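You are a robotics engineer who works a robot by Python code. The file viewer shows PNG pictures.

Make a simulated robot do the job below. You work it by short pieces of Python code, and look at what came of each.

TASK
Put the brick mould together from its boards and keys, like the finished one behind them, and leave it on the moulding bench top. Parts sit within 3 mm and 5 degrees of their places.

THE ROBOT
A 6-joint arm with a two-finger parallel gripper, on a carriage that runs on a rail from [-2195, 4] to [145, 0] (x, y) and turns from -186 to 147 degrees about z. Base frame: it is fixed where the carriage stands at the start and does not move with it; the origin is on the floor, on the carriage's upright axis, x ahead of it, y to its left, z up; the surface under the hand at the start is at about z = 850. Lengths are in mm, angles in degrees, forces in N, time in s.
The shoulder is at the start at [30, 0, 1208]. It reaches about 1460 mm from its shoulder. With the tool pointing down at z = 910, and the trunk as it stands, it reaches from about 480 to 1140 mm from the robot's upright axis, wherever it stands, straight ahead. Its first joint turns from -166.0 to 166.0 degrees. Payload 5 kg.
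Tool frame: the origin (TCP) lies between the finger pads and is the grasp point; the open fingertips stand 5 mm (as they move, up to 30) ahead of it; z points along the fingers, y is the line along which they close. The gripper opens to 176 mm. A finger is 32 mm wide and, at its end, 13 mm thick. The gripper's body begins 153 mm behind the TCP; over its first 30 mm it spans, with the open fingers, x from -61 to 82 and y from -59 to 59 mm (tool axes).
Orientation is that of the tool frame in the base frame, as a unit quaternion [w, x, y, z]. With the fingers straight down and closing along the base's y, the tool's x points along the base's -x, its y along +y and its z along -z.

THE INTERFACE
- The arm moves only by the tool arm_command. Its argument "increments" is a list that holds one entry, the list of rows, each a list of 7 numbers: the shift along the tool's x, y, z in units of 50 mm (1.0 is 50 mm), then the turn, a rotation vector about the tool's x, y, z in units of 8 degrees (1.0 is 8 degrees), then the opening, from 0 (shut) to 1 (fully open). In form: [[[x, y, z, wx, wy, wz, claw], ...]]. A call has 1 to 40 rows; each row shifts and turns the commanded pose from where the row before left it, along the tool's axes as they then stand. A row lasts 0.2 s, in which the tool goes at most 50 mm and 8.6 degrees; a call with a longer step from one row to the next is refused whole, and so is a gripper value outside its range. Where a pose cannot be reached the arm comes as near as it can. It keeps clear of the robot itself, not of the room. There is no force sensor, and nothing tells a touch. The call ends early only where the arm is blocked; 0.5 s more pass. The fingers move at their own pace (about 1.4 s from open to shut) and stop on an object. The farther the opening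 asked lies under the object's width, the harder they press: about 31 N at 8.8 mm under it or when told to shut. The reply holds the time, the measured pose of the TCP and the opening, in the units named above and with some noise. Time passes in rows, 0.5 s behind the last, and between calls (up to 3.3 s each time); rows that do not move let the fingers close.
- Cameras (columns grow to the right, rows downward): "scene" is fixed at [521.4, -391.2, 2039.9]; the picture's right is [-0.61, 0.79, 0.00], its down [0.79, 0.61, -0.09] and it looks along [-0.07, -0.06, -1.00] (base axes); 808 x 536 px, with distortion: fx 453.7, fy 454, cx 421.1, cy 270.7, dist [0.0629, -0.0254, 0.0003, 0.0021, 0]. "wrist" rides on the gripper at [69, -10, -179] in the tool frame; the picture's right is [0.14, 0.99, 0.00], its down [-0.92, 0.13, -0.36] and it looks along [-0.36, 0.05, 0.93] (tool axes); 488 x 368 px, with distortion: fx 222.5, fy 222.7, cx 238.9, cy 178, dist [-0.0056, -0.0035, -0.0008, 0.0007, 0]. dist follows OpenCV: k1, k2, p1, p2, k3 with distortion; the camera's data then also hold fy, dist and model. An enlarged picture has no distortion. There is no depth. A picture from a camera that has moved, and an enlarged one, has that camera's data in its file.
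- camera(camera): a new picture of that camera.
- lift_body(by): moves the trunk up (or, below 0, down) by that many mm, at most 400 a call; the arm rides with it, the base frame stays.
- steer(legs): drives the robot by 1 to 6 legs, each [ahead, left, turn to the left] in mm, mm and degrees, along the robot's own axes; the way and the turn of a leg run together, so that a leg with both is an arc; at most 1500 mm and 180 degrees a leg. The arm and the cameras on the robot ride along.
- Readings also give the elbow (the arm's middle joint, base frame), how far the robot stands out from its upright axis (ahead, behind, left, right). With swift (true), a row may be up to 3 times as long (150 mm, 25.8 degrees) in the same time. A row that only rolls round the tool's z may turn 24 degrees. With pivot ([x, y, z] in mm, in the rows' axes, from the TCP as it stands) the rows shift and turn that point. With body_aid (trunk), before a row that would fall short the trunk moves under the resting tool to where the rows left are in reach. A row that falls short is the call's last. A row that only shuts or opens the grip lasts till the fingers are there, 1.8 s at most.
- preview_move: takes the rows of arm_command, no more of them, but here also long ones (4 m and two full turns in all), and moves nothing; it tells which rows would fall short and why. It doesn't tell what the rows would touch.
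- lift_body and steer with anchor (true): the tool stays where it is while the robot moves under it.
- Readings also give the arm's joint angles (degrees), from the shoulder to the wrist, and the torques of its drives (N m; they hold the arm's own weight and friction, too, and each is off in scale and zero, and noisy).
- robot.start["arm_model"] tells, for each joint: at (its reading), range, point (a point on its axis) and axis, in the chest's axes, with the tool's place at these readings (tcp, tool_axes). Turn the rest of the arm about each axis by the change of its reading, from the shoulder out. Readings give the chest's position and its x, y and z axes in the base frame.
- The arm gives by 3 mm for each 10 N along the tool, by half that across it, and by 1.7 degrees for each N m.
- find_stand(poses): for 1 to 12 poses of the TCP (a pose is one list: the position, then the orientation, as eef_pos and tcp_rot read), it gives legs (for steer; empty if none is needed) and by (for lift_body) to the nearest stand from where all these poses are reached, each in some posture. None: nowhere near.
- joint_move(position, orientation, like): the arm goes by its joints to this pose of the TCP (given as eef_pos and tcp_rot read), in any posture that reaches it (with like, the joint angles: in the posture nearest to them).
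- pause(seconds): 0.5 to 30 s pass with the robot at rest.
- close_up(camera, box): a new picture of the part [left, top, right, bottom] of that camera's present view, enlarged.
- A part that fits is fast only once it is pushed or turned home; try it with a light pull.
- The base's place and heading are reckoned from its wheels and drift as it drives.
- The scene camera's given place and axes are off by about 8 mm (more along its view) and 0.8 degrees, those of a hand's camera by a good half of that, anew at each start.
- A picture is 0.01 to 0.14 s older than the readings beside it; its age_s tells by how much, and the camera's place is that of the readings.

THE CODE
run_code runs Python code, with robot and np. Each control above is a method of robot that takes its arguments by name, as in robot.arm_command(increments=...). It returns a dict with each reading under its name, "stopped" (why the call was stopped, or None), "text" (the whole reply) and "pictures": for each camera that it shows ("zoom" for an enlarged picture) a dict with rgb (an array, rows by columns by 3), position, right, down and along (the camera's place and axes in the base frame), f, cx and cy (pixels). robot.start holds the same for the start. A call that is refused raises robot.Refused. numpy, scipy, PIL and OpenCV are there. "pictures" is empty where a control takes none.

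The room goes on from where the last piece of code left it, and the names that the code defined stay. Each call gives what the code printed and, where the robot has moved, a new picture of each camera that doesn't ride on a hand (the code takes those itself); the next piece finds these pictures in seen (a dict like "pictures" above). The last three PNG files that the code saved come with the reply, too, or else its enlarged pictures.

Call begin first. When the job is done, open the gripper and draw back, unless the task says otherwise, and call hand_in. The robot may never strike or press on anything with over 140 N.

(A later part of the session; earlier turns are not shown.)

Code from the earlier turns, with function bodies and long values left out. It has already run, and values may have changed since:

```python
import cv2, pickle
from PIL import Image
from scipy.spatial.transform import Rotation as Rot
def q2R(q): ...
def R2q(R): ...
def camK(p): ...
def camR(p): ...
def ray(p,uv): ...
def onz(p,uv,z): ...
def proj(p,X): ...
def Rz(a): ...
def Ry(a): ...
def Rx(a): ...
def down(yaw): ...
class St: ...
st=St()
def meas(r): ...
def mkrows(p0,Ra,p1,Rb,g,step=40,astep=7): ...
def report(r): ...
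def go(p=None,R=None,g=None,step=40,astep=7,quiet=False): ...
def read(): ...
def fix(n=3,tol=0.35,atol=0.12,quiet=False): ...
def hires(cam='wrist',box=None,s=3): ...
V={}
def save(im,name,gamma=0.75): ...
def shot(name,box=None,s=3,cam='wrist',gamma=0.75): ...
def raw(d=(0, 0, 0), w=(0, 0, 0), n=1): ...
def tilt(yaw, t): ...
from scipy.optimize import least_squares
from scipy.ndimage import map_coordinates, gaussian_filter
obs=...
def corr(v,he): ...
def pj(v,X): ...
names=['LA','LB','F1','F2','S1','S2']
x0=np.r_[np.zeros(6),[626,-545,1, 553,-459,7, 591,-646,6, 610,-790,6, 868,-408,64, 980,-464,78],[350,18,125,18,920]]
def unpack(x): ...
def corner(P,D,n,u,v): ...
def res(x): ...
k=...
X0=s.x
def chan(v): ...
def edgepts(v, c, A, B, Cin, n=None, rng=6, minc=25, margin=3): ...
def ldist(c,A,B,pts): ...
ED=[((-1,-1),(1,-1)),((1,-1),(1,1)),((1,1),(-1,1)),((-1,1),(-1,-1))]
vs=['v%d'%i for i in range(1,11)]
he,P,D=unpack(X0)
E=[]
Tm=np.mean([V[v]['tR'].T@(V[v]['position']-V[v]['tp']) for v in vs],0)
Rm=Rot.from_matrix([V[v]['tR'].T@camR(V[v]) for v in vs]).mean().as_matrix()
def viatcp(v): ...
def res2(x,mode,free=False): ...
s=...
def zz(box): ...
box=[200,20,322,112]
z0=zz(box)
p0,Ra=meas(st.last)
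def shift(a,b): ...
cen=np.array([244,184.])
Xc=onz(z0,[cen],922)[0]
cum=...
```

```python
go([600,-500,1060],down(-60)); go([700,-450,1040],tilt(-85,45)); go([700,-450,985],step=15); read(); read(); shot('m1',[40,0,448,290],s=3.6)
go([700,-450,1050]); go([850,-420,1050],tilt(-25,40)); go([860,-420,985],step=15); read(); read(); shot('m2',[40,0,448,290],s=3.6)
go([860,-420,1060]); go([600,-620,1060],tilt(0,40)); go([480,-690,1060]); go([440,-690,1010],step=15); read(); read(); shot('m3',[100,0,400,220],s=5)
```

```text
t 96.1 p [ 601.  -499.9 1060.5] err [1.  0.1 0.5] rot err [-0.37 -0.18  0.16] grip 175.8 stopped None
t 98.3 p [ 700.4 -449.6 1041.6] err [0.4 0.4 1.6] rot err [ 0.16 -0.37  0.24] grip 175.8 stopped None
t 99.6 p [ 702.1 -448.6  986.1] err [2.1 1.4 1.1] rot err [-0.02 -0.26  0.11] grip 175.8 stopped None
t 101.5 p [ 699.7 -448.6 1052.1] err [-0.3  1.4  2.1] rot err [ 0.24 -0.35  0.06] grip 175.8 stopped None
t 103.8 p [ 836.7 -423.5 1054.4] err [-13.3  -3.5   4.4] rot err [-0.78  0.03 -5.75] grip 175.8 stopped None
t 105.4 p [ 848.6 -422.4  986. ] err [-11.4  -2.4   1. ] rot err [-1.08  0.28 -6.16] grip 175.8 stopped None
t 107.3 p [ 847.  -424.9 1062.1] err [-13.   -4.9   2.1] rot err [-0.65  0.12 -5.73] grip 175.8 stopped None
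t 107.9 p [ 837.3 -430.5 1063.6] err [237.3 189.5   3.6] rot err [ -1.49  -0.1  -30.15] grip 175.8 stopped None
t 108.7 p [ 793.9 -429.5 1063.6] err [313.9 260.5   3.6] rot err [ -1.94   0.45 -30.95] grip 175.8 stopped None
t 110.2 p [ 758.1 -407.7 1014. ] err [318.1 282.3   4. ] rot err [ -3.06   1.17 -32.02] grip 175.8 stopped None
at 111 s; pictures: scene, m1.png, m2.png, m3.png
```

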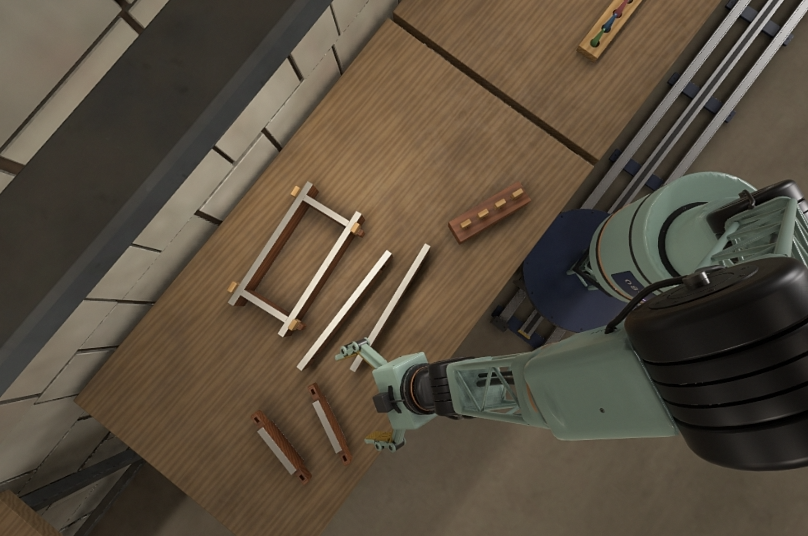

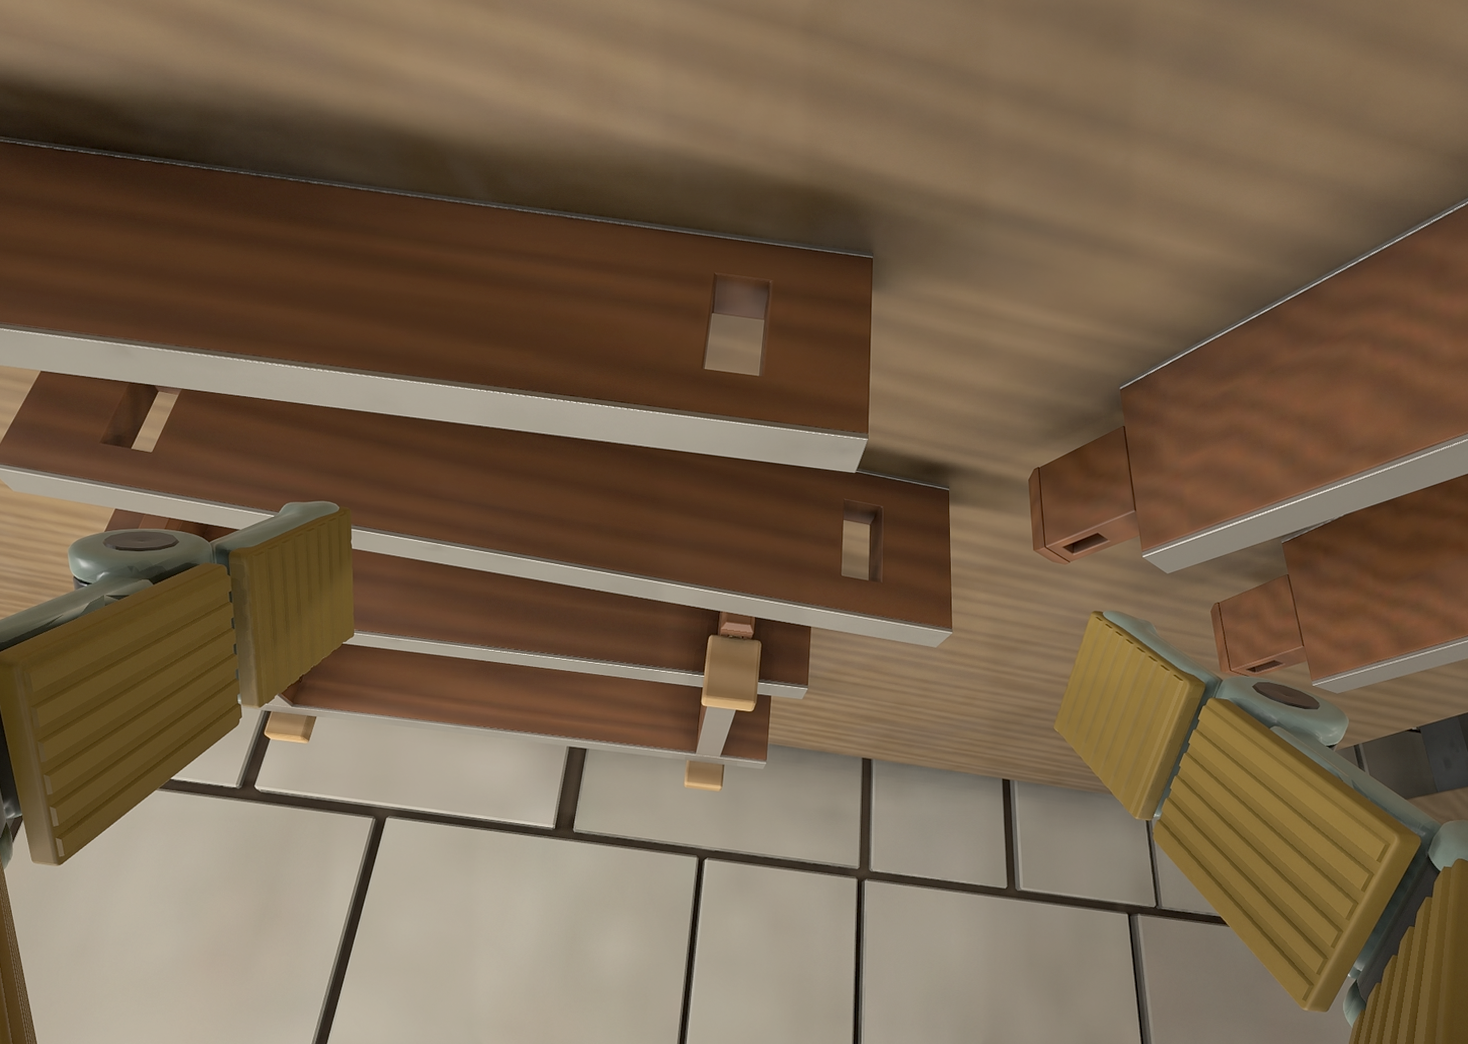

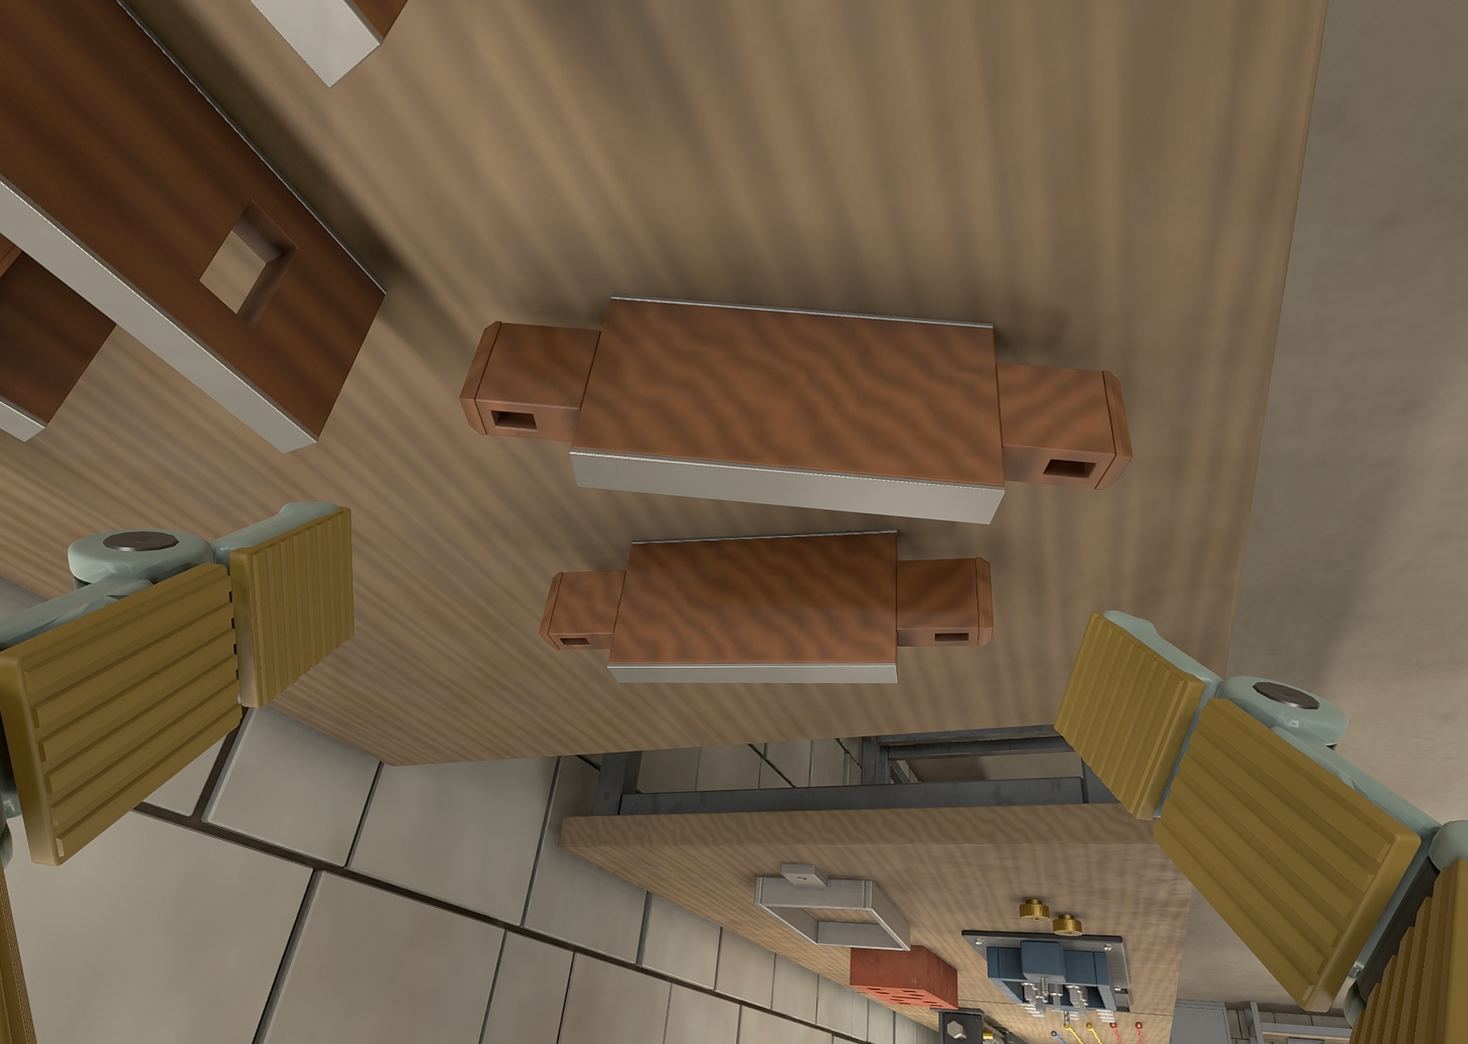

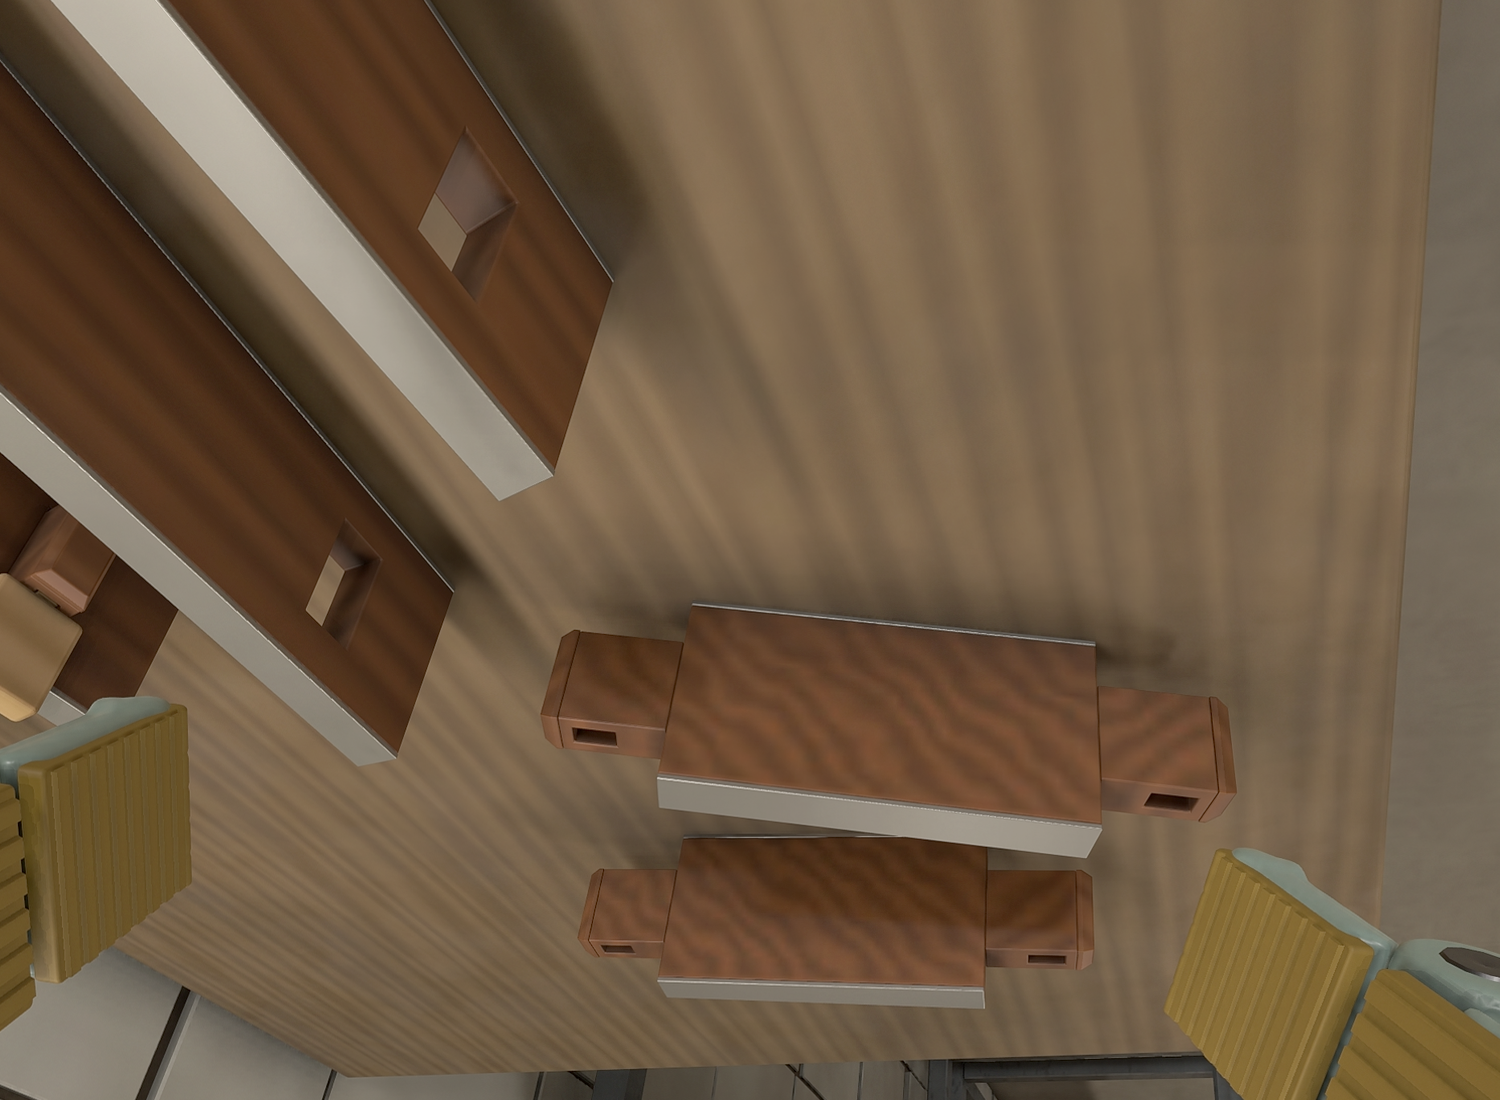

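```python
print(st.last['text'])
st.p,st.R=read()
rows=mkrows(st.p,st.R,np.array([600,-620,1060.]),tilt(0,40),1.0)
pv=robot.preview_move(increments=[rows]); print(pv)
rows=mkrows(st.p,st.R,np.array([760,-420,1080.]),tilt(-70,30),1.0)
pv=robot.preview_move(increments=[rows]); print(pv)
```

```text
time: 111.2
eef_pos: [757.6, -407.0, 1013.0]
tcp_rot: [0.318, 0.25, 0.907, -0.118]
gripper_width: 175.8
joint angles: [27.1, 37.1, 0.0, 123.8, -164.2, 21.0, 167.0]
joint torques: [-3.03, -62.98, -0.19, -12.88, -0.71, 2.81, -0.08]
elbow: [411.5, -193.9, 1699.4]
trunk travel left (down, up): [-175.0, 175.0]
robot x, y, heading: [0.1, 0.1, 0.1]
stands out: [825.0, 2425.0, 325.0, 501.0]
chest position: [0.2, 0.3, 1207.8]
chest axes: [[1.0, 0.0, 0.0], [0.0, 1.0, 0.0], [0.0, 0.0, 1.0]]
{'stopped': None, 'text': 'would fall short: row 1, 2, 3, 4, 5, 6, 7 (row 1: joint 4 at its end (1 is at the shoulder); short by 41.0 mm and 6.0 degrees; another posture of the arm reaches the last pose; with body_aid the robot looks for a place from which the rows are in reach)', 'would fall short': 'row 1, 2, 3, 4, 5, 6, 7 (row 1: joint 4 at its end (1 is at the shoulder); short by 41.0 mm and 6.0 degrees; another posture of the arm reaches the last pose; with body_aid the robot looks for a place from which the rows are in reach)', 'pictures': {}}
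{'stopped': None, 'text': 'every row is in reach', 'every row is in reach': '', 'pictures': {}}
at 112 s; pictures: scene
```

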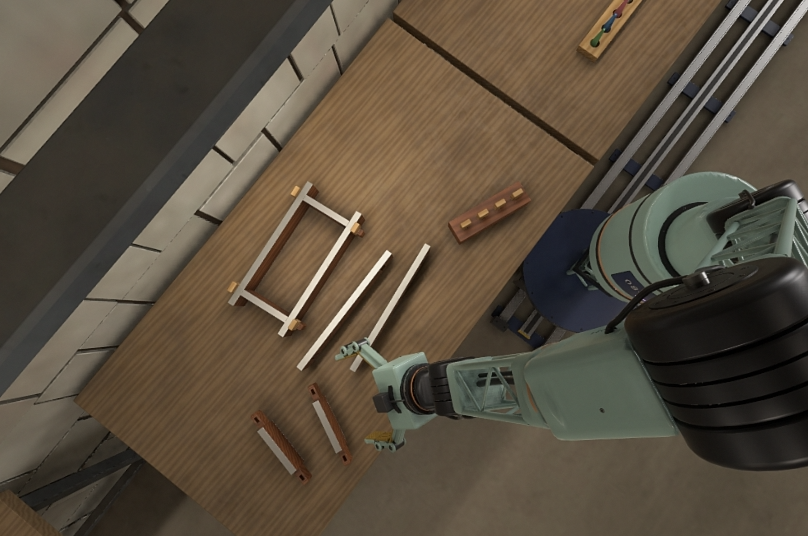

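```python
def go(p=None,R=None,g=None,step=40,astep=7,quiet=False,maxerr=12,pad=0):
    p=st.p.copy() if p is None else np.array(p,float)
    R=st.R.copy() if R is None else R
    g=st.g if g is None else g
    rows=mkrows(st.p,st.R,p,R,g,step,astep)+[[0,0,0,0,0,0,g]]*pad
    chk=rows if len(rows)<=40 else mkrows(st.p,st.R,p,R,g)
    pv=robot.preview_move(increments=[chk])
    if 'every row is in reach' not in pv['text']: raise RuntimeError('preview: '+pv['text'])
    for i in range(0,len(rows),40):
        r=robot.arm_command(increments=[rows[i:i+40]])
        if r['stopped']: break
    st.p,st.R,st.g,st.last=p,R,g,r
    pm,Rm_=meas(r); bad=np.linalg.norm(pm-p)>maxerr or np.degrees(np.linalg.norm(Rot.from_matrix(Rm_@R.T).as_rotvec()))>4
    if not quiet or r['stopped'] or bad: report(r)
    if r['stopped'] or bad:
        print(r['text']); raise RuntimeError('stopped or short')
    return r
go([760,-420,1080],tilt(-75,35)); print(st.last['joint angles'])
go([700,-480,1080],down(-80)); print(st.last['joint angles'])
errs=[]
for d in [(3,0,0),(0,3,0),(-3,0,0),(0,-3,2),(3,0,-2),(0,3,0),(-3,0,0),(0,-3,0)]:
    go(st.p+d,quiet=True); p,R=read(); errs.append(np.r_[p-st.p,np.degrees(Rot.from_matrix(R@st.R.T).as_rotvec())])
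errs=np.array(errs); print(errs); e=errs[1:].mean(0); print(e)
st.p=st.p+e[:3]; st.R=Rot.from_rotvec(np.radians(e[3:])).as_matrix()@st.R
```

```text
t 113.7 p [ 758.3 -424.7 1080.3] err [-1.7 -4.7  0.3] rot err [ 0.77 -0.6   0.91] grip 175.8 stopped None
[20.0, 35.0, 0.0, 110.2, -66.9, 29.3, 112.7]
t 115.5 p [ 698.8 -485.  1079.3] err [-1.2 -5.  -0.7] rot err [ 0.66 -1.    0.96] grip 175.8 stopped None
[36.4, 38.7, 0.0, 92.5, 1.5, 48.5, 41.6]
[[-0.3  -5.4  -1.4   0.64 -0.84  0.96]
 [-0.4  -4.8  -1.3   0.66 -1.    1.03]
 [-1.3  -5.4  -1.3   0.57 -0.93  1.03]
 [-0.6  -4.6  -2.1   0.57 -0.93  1.03]
 [-2.8  -5.5  -2.1   0.57 -0.93  1.03]
 [-1.9  -5.4  -1.5   0.66 -1.    1.03]
 [-2.2  -5.5  -2.2   0.57 -0.93  0.96]
 [-1.   -6.5  -1.9   0.57 -0.93  0.96]]
[-1.46 -5.39 -1.77  0.59 -0.95  1.01]
at 124 s; pictures: scene
```

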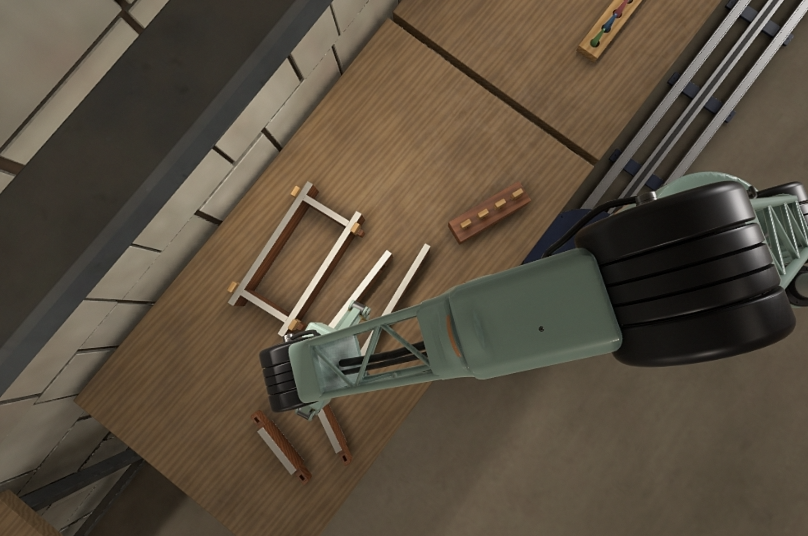

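```python
HE=np.array([0.,1.9,2.0,-0.29,-0.25,-0.27])
_,P,D=unpack(X_tcp[:29]); P={k:v.copy() for k,v in P.items()}; ZT=922.2
def cam0(v): return corr(viatcp(v),HE)
def W(n,loc,P_=None):
    q=(P_ or P)[n]; return np.array(loc,float).reshape(-1,3)@Rz(q[2]).T+[q[0],q[1],ZT]
def rayc(c,uv):
    uv=np.array(uv,float).reshape(-1,2); r=np.c_[(uv-[c['cx'],c['cy']])/c['f'],np.ones(len(uv))]@np.array([c['right'],c['down'],c['along']])
    return r/np.linalg.norm(r,axis=1)[:,None]
def onplane(c,uv,n,ax,val):
    q=P[n]; R=Rz(q[2]); o=R.T@(c['position']-[q[0],q[1],ZT]); r=rayc(c,uv)@R
    return o+r*((val-o[ax])/r[:,ax])[:,None]
def pnp(v,X,uv,extra=None):
    c=cam0(v)
    def f(h): return np.r_[(pj(corr(c,h),X)-uv).ravel(),h/[1,1,1,.15,.15,.15]*0.5]
    s=least_squares(f,np.zeros(6)); print('pnp',s.x,np.abs(s.fun[:-6]).max()); return corr(c,s.x)
c=pnp(V['m2'],np.r_[W('S1',[[-65,8,0],[65,8,0],[-65,-8,0],[65,-8,0]]),W('S2',[[-65,8,0],[65,8,0],[-65,-8,0],[65,-8,0]]),W('LA',[[180,8,0],[180,-8,0]]),W('LB',[[180,8,0],[180,-8,0]])],
 np.array([(570,453),(1004,489),(578,486),(990,523),(608,667),(897,667),(617,682),(896,682),(318,441),(284,453),(383,41),(330,87)]))
print(onplane(c,[(610,296),(994,324),(601,331),(579,408),(501,323),(475,400),(997,363),(1001,446),(1102,371),(1114,454)],'S1',1,8))
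c2=c
c=pnp(V['m1'],np.r_[W('LB',[[180,8,0],[180,-8,0]]),W('LA',[[180,8,0],[180,-8,0]]),W('S1',[[-65,8,0],[-65,-8,0]]),W('F1',[[180,8,0]]),W('F2',[[180,8,0]])],
 np.array([(867,438),(856,471),(952,631),(934,645),(1142,557),(1167,572),(808,689),(768,761)]))
print(onplane(c,[(873,256),(713,274),(772,281),(763,376),(703,369)],'LB',1,8))
c1=c
def crop(v,box,name,k=4,gamma=0.6):
    im=v['rgb'][box[1]:box[3],box[0]:box[2]]
    save(cv2.resize(im,None,fx=k,fy=k,interpolation=cv2.INTER_CUBIC),name,gamma)
crop(V['m1'],[660,240,900,480],'c1'); crop(V['m2'],[970,310,1170,540],'c2'); crop(V['v6'],[800,220,940,330],'c3',8)
```

```text
pnp [-1.13  1.25 -0.44  0.22  0.08 -0.07] 2.654415438083504
[[-64.9    8.   -70.06]
 [ 65.01   8.   -70.99]
 [-64.75   8.   -52.52]
 [-65.12   8.   -17.43]
 [-98.68   8.   -52.51]
 [-98.13   8.   -17.04]
 [ 65.03   8.   -52.45]
 [ 64.34   8.   -16.74]
 [ 98.27   8.   -52.65]
 [ 97.78   8.   -17.43]]
pnp [ 0.14 -1.48  1.41 -0.24 -0.2   0.03] 2.1863411134362423
[[179.97   8.   -69.14]
 [131.82   8.   -52.87]
 [149.62   8.   -53.18]
 [149.66   8.   -16.64]
 [132.66   8.   -16.39]]
at 124 s; pictures: c1.png, c2.png, c3.png
```

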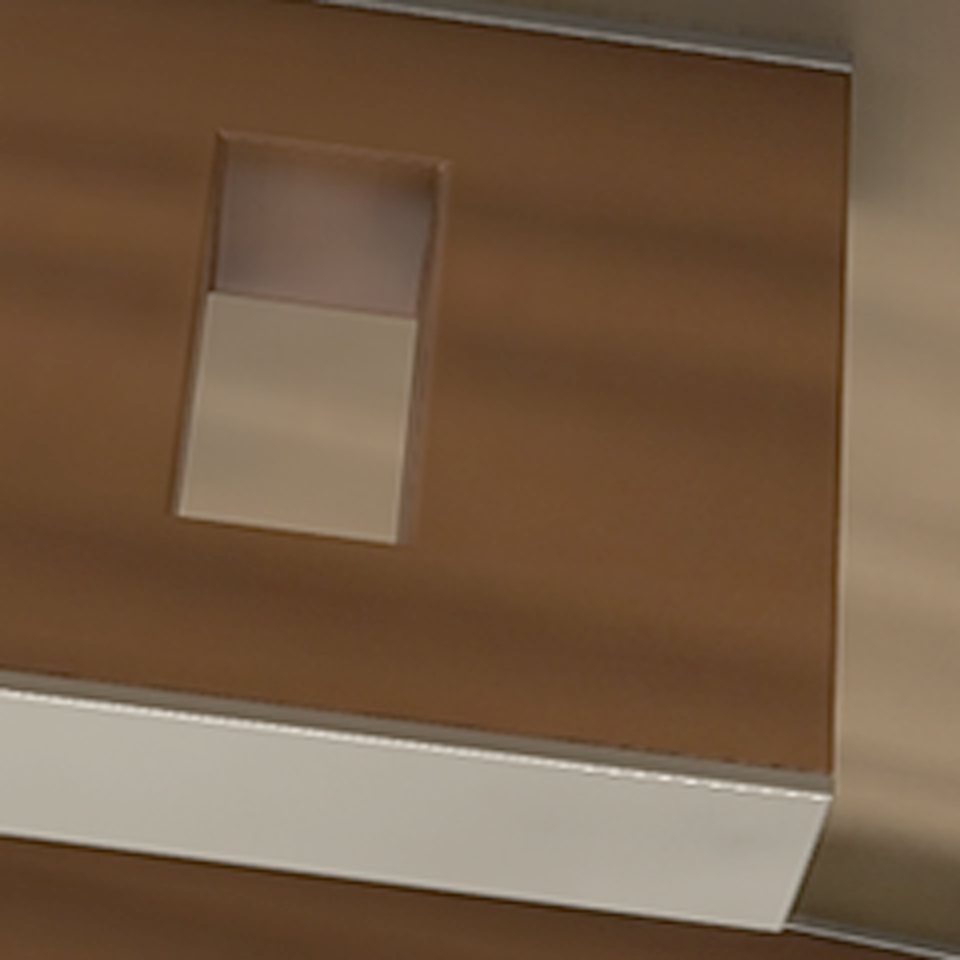

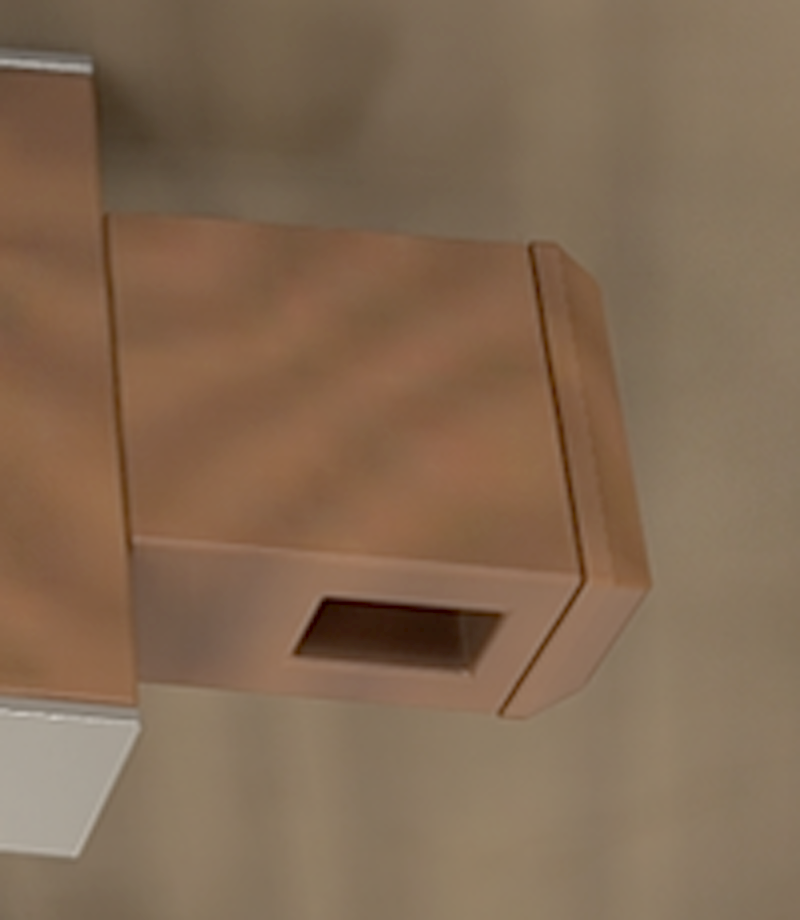

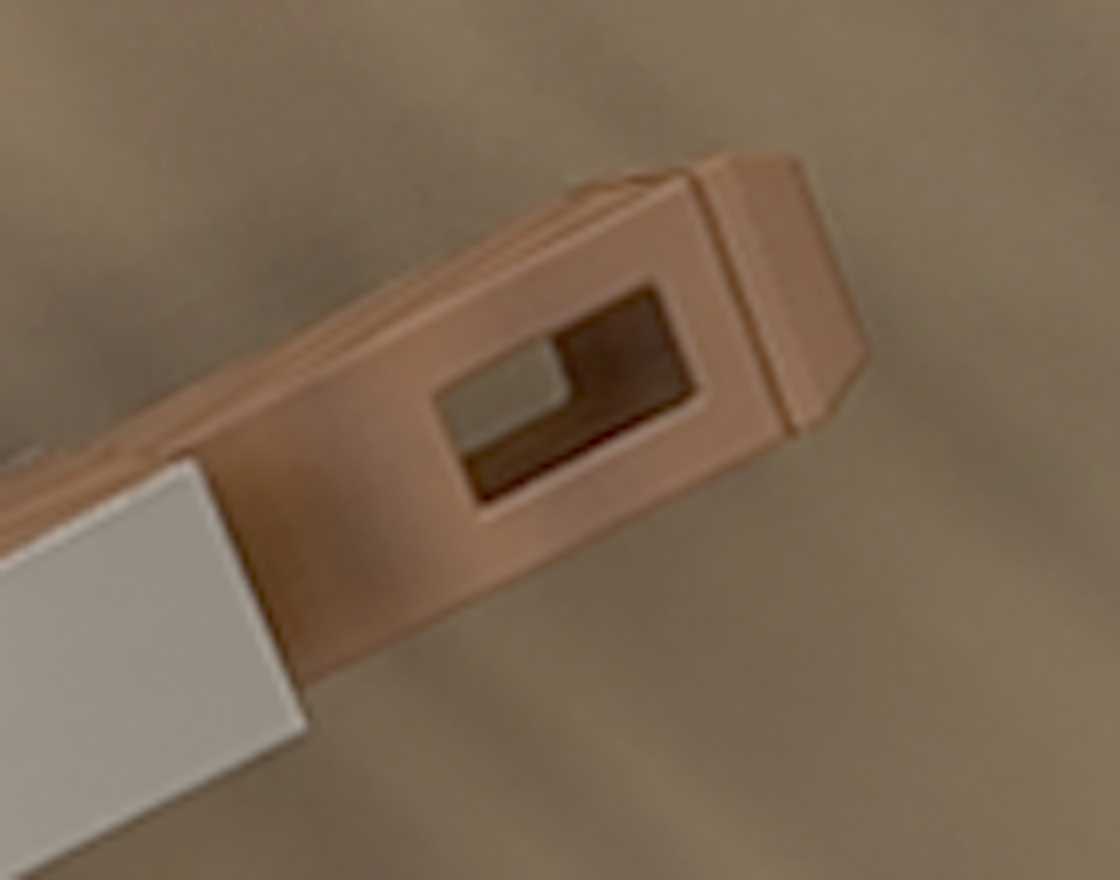

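```python
def refine(v,objs,P_=None,it=3,rng=7,verbose=True):
    P_=P_ or P; c0=cam0(v); h=np.zeros(6)
    for k in range(it):
        c=corr(c0,h); EE=[]
        for n in objs:
            L=180 if n[0]!='S' else 64.8
            for e in ED:
                A,B=W(n,[[e[0][0]*L,e[0][1]*7.95,0],[e[1][0]*L,e[1][1]*7.95,0]],P_)
                if min((A-c['position'])@c['along'],(B-c['position'])@c['along'])<50: continue
                pts=edgepts(v,c,A,B,W(n,[0,0,0],P_)[0],rng=rng if k==0 else 3)
                if len(pts)>=3: EE.append((A,B,pts))
        def f(h):
            c=corr(c0,h); return np.concatenate([ldist(c,A,B,p)/np.sqrt(len(p))*2 for A,B,p in EE]+[h/[1,1,1,.15,.15,.15]*0.3])
        s=least_squares(f,h,loss='soft_l1',f_scale=0.3); h=s.x
    if verbose: print('refine',h,len(EE),round(s.cost,2))
    return corr(c0,h)
c=refine(V['v6'],names)
k=lambda x,y:(800+(x+.5)/8-.5,220+(y+.5)/8-.5)
print(onplane(c,[k(432,398),k(655,282),k(700,393),k(482,512),k(690,178),k(797,433),k(305,688),k(165,440)],'S1',2,-17.5))
print(onplane(c,[k(800,162),k(868,350)],'S1',2,-19.5))
k=lambda x,y:(970+(x+.5)/4-.5,310+(y+.5)/4-.5)
print(onplane(c2,[k(325,597),k(505,612),k(470,672),k(292,657),k(583,578),k(502,714),k(133,543)],'S1',2,-17.3))
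print(onplane(c2,[k(600,286),k(652,584)],'S1',1,6))
k=lambda x,y:(660+(x+.5)/4-.5,240+(y+.5)/4-.5)
print(onplane(c1,[k(208,292),k(417,320)],'LB',1,-8))
go([850,-660,1080],down(-170)); go([840,-680,1040],tilt(-175,15)); go([860,-680,1000],step=15); read(); read(); shot('k1',[100,80,400,280],s=5)
```

```text
refine [-0.23 -0.52 -0.18 -0.14  0.05 -0.03] 17 2.63
[[ 80.47   3.29 -17.5 ]
 [ 94.32   3.29 -17.5 ]
 [ 94.46  -3.45 -17.5 ]
 [ 80.71  -3.78 -17.5 ]
 [ 98.13   7.52 -17.5 ]
 [ 98.71  -8.01 -17.5 ]
 [ 67.66  -8.14 -17.5 ]
 [ 65.7    8.17 -17.5 ]]
[[104.52   5.32 -19.5 ]
 [104.46  -5.88 -19.5 ]]
[[ 80.68   3.8  -17.3 ]
 [ 94.12   3.87 -17.3 ]
 [ 94.24  -3.01 -17.3 ]
 [ 80.62  -3.08 -17.3 ]
 [ 98.11   8.13 -17.3 ]
 [ 98.49  -7.45 -17.3 ]
 [ 65.01   7.75 -17.3 ]]
[[104.46   6.   -50.97]
 [104.38   6.   -19.37]]
[[132.37  -8.   -53.97]
 [149.14  -8.   -53.89]]
t 127.2 p [ 849.8 -659.5 1083.3] err [-0.2  0.5  3.3] rot err [ 0.32  0.26 -0.24] grip 175.8 stopped None
Traceback (most recent call last):
  File "code16", line 27, in <module>
    go([850,-660,1080],down(-170)); go([840,-680,1040],tilt(-175,15)); go([860,-680,1000],step=15); read(); read(); shot('k1',[100,80,400,280],s=5)
                                    ~~^^^^^^^^^^^^^^^^^^^^^^^^^^^^^^^
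  File "code14", line 9, in go
    if 'every row is in reach' not in pv['text']: raise RuntimeError('preview: '+pv['text'])
                                                  ^^^^^^^^^^^^^^^^^^^^^^^^^^^^^^^^^^^^^^^^^^
RuntimeError: preview: would fall short: row 3 (row 3: the arm is stretched; short by 5.0 mm and 2.0 degrees; the last pose is in reach with the trunk moved by 50.0 mm; with body_aid the robot looks for a place from which the rows are in reach)
at 127 s; pictures: scene
```

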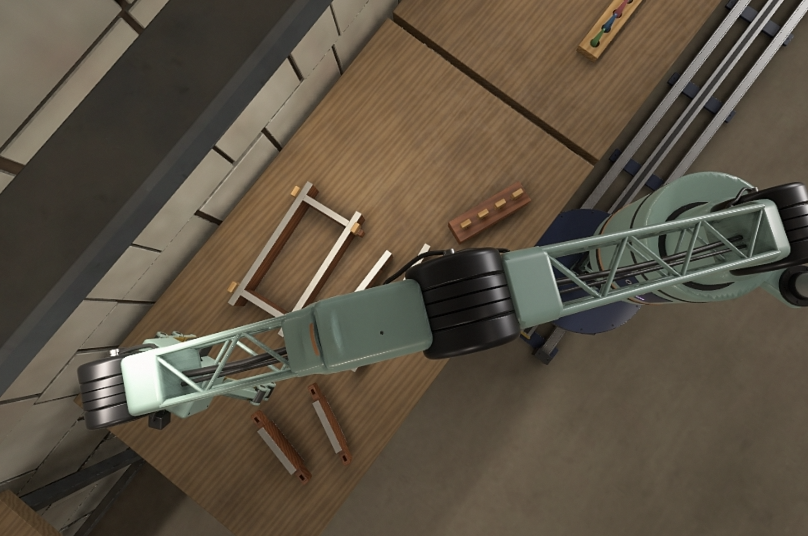

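```python
go([400,-660,1090],down(0)); go([380,-665,1060],tilt(0,45)); go([380,-665,985],step=15); read(); read(); print(st.last['joint angles']); shot('k1',[100,80,340,260],s=6)
go([380,-665,1060]); go([300,-560,1080],tilt(68,0)); go([260,-500,1060],tilt(68,35)); go([260,-500,1000],step=15); read(); read(); print(st.last['joint angles']); shot('k2',[130,70,400,270],s=5.5)
```

```text
t 132.6 p [ 400.6 -658.7 1090.3] err [0.6 1.3 0.3] rot err [-0.11 -0.34  0.11] grip 175.8 stopped None
t 134.4 p [ 379.5 -662.8 1062.3] err [-0.5  2.2  2.3] rot err [-0.11  0.08 -0.04] grip 175.8 stopped None
t 135.8 p [ 379.2 -664.7  985.8] err [-0.8  0.3  0.8] rot err [ 0.21 -0.03  0.09] grip 175.8 stopped None
[80.4, 43.1, 0.0, 117.6, 80.0, 45.0, -152.4]
t 137.6 p [ 380.7 -665.3 1061.7] err [ 0.7 -0.3  1.7] rot err [ 0.09  0.48 -0.21] grip 175.8 stopped None
t 140.6 p [ 299.8 -559.5 1078.5] err [-0.2  0.5 -1.5] rot err [-0.03 -0.16  0.24] grip 175.8 stopped None
t 142.1 p [ 259.2 -500.5 1060.3] err [-0.8 -0.5  0.3] rot err [-0.04 -0.01  0.1 ] grip 175.8 stopped None
t 143.4 p [ 260.5 -498.1 1000.1] err [0.5 1.9 0.1] rot err [0.23 0.04 0.05] grip 175.8 stopped None
[76.7, 39.8, 0.0, 114.6, 23.1, 57.5, -162.8]
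at 144 s; pictures: scene, k1.png, k2.png
```

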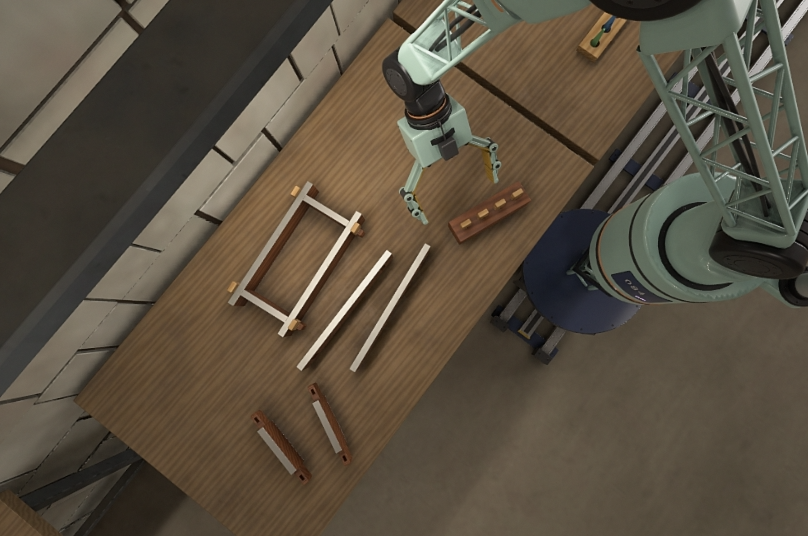

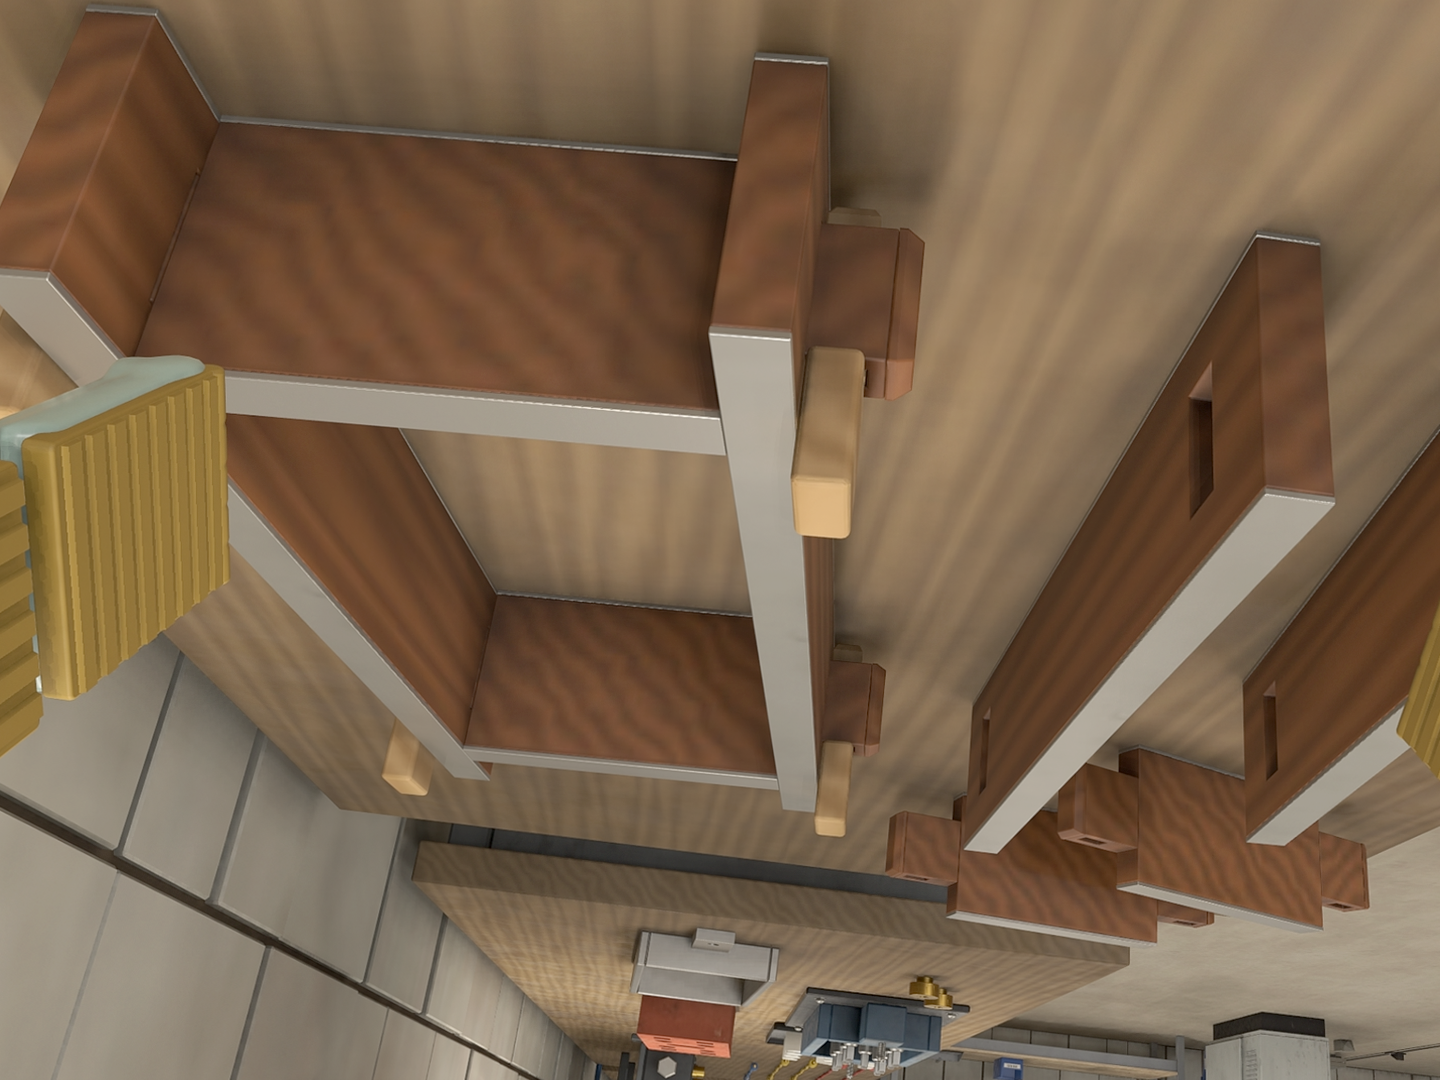

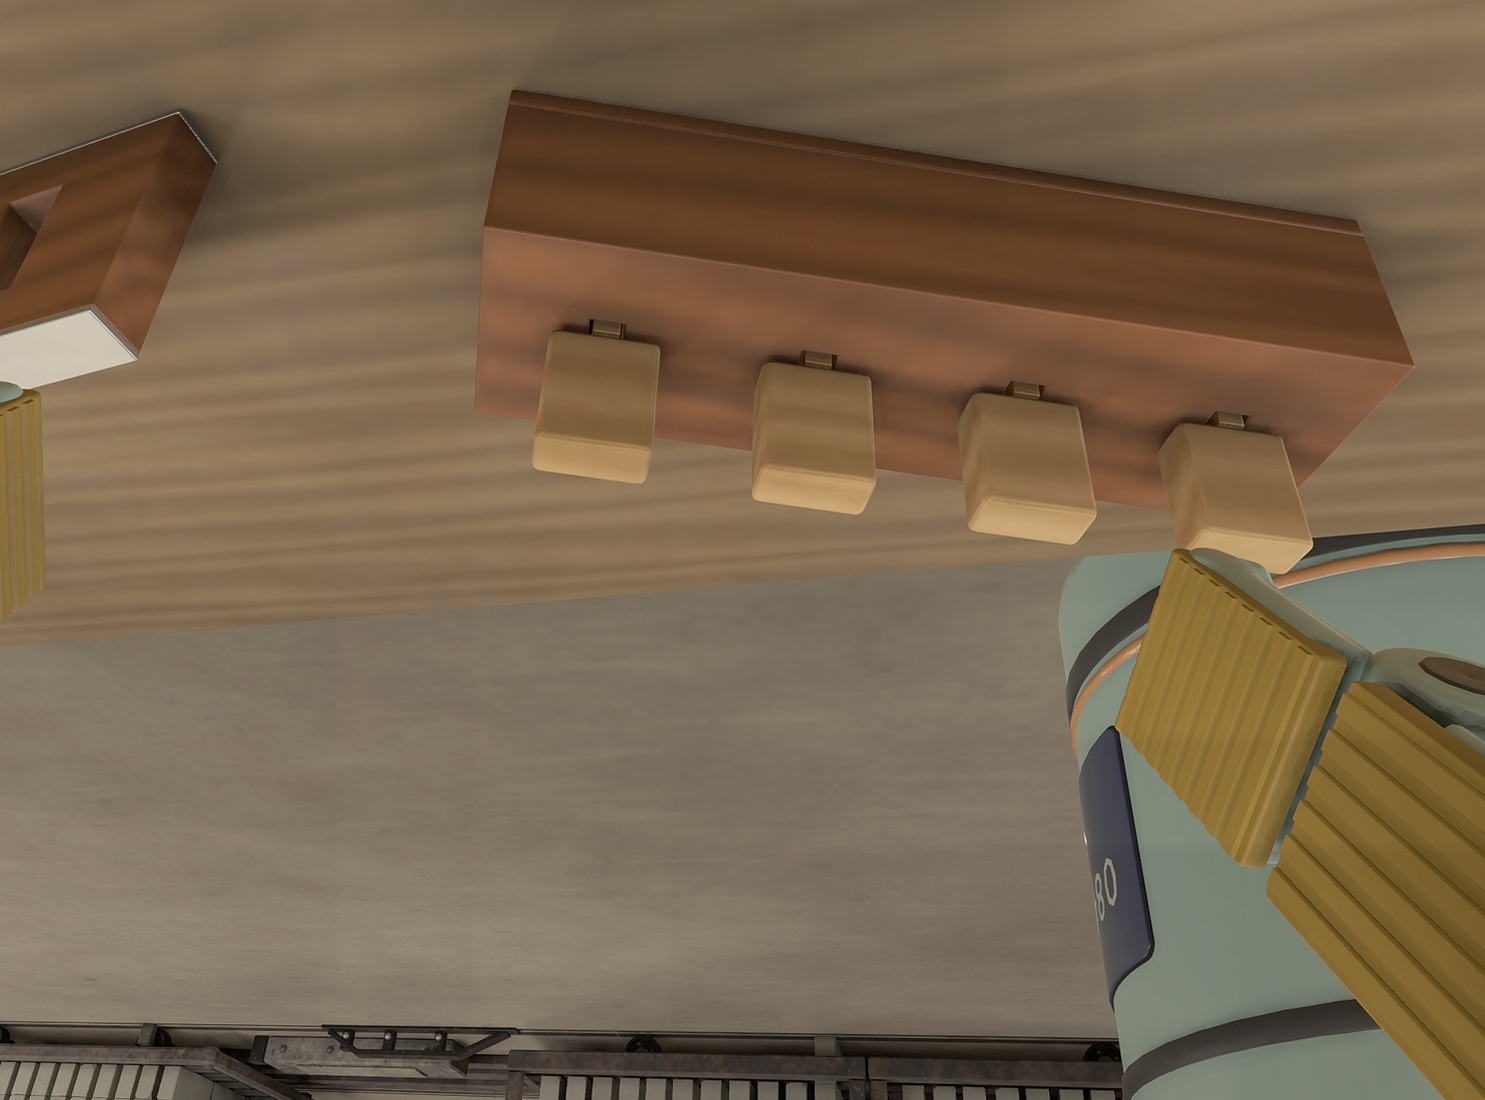

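```python
go([260,-500,1070]); go([300,-580,1080],down(40)); go([250,-700,1080],down(0))
def grip(w,quiet=False):
    g=float(np.clip(w/176,0,1)); st.g=g
    r=robot.arm_command(increments=[[[0,0,0,0,0,0,g]]]); r=robot.pause(seconds=0.5); st.last=r
    if not quiet: report(r)
grip(150); shot('g150',[0,60,488,330],s=3)
grip(50); shot('g50',[100,90,400,330],s=4)
grip(16); shot('g16',[100,90,400,330],s=4)
```

```text
t 145.2 p [ 264.3 -501.1 1069.5] err [ 4.3 -1.1 -0.5] rot err [-0.62  0.2   0.06] grip 175.8 stopped None
t 147.0 p [ 300.1 -576.8 1082.6] err [0.1 3.2 2.6] rot err [0.36 0.01 0.13] grip 175.8 stopped None
t 148.7 p [ 250.1 -698.9 1079.9] err [ 0.1  1.1 -0.1] rot err [ 0.34  0.   -0.11] grip 175.8 stopped None
t 149.9 p [ 250.4 -699.3 1080. ] err [0.4 0.7 0. ] rot err [0.34 0.11 0.  ] grip 149.9 stopped None
t 151.8 p [ 250.4 -699.3 1080. ] err [0.4 0.7 0. ] rot err [0.34 0.11 0.  ] grip 49.7 stopped None
t 153.1 p [ 250.3 -699.3 1080. ] err [0.3 0.7 0. ] rot err [0.34 0.11 0.  ] grip 15.4 stopped None
at 153 s; pictures: scene, g150.png, g50.png, g16.png
```

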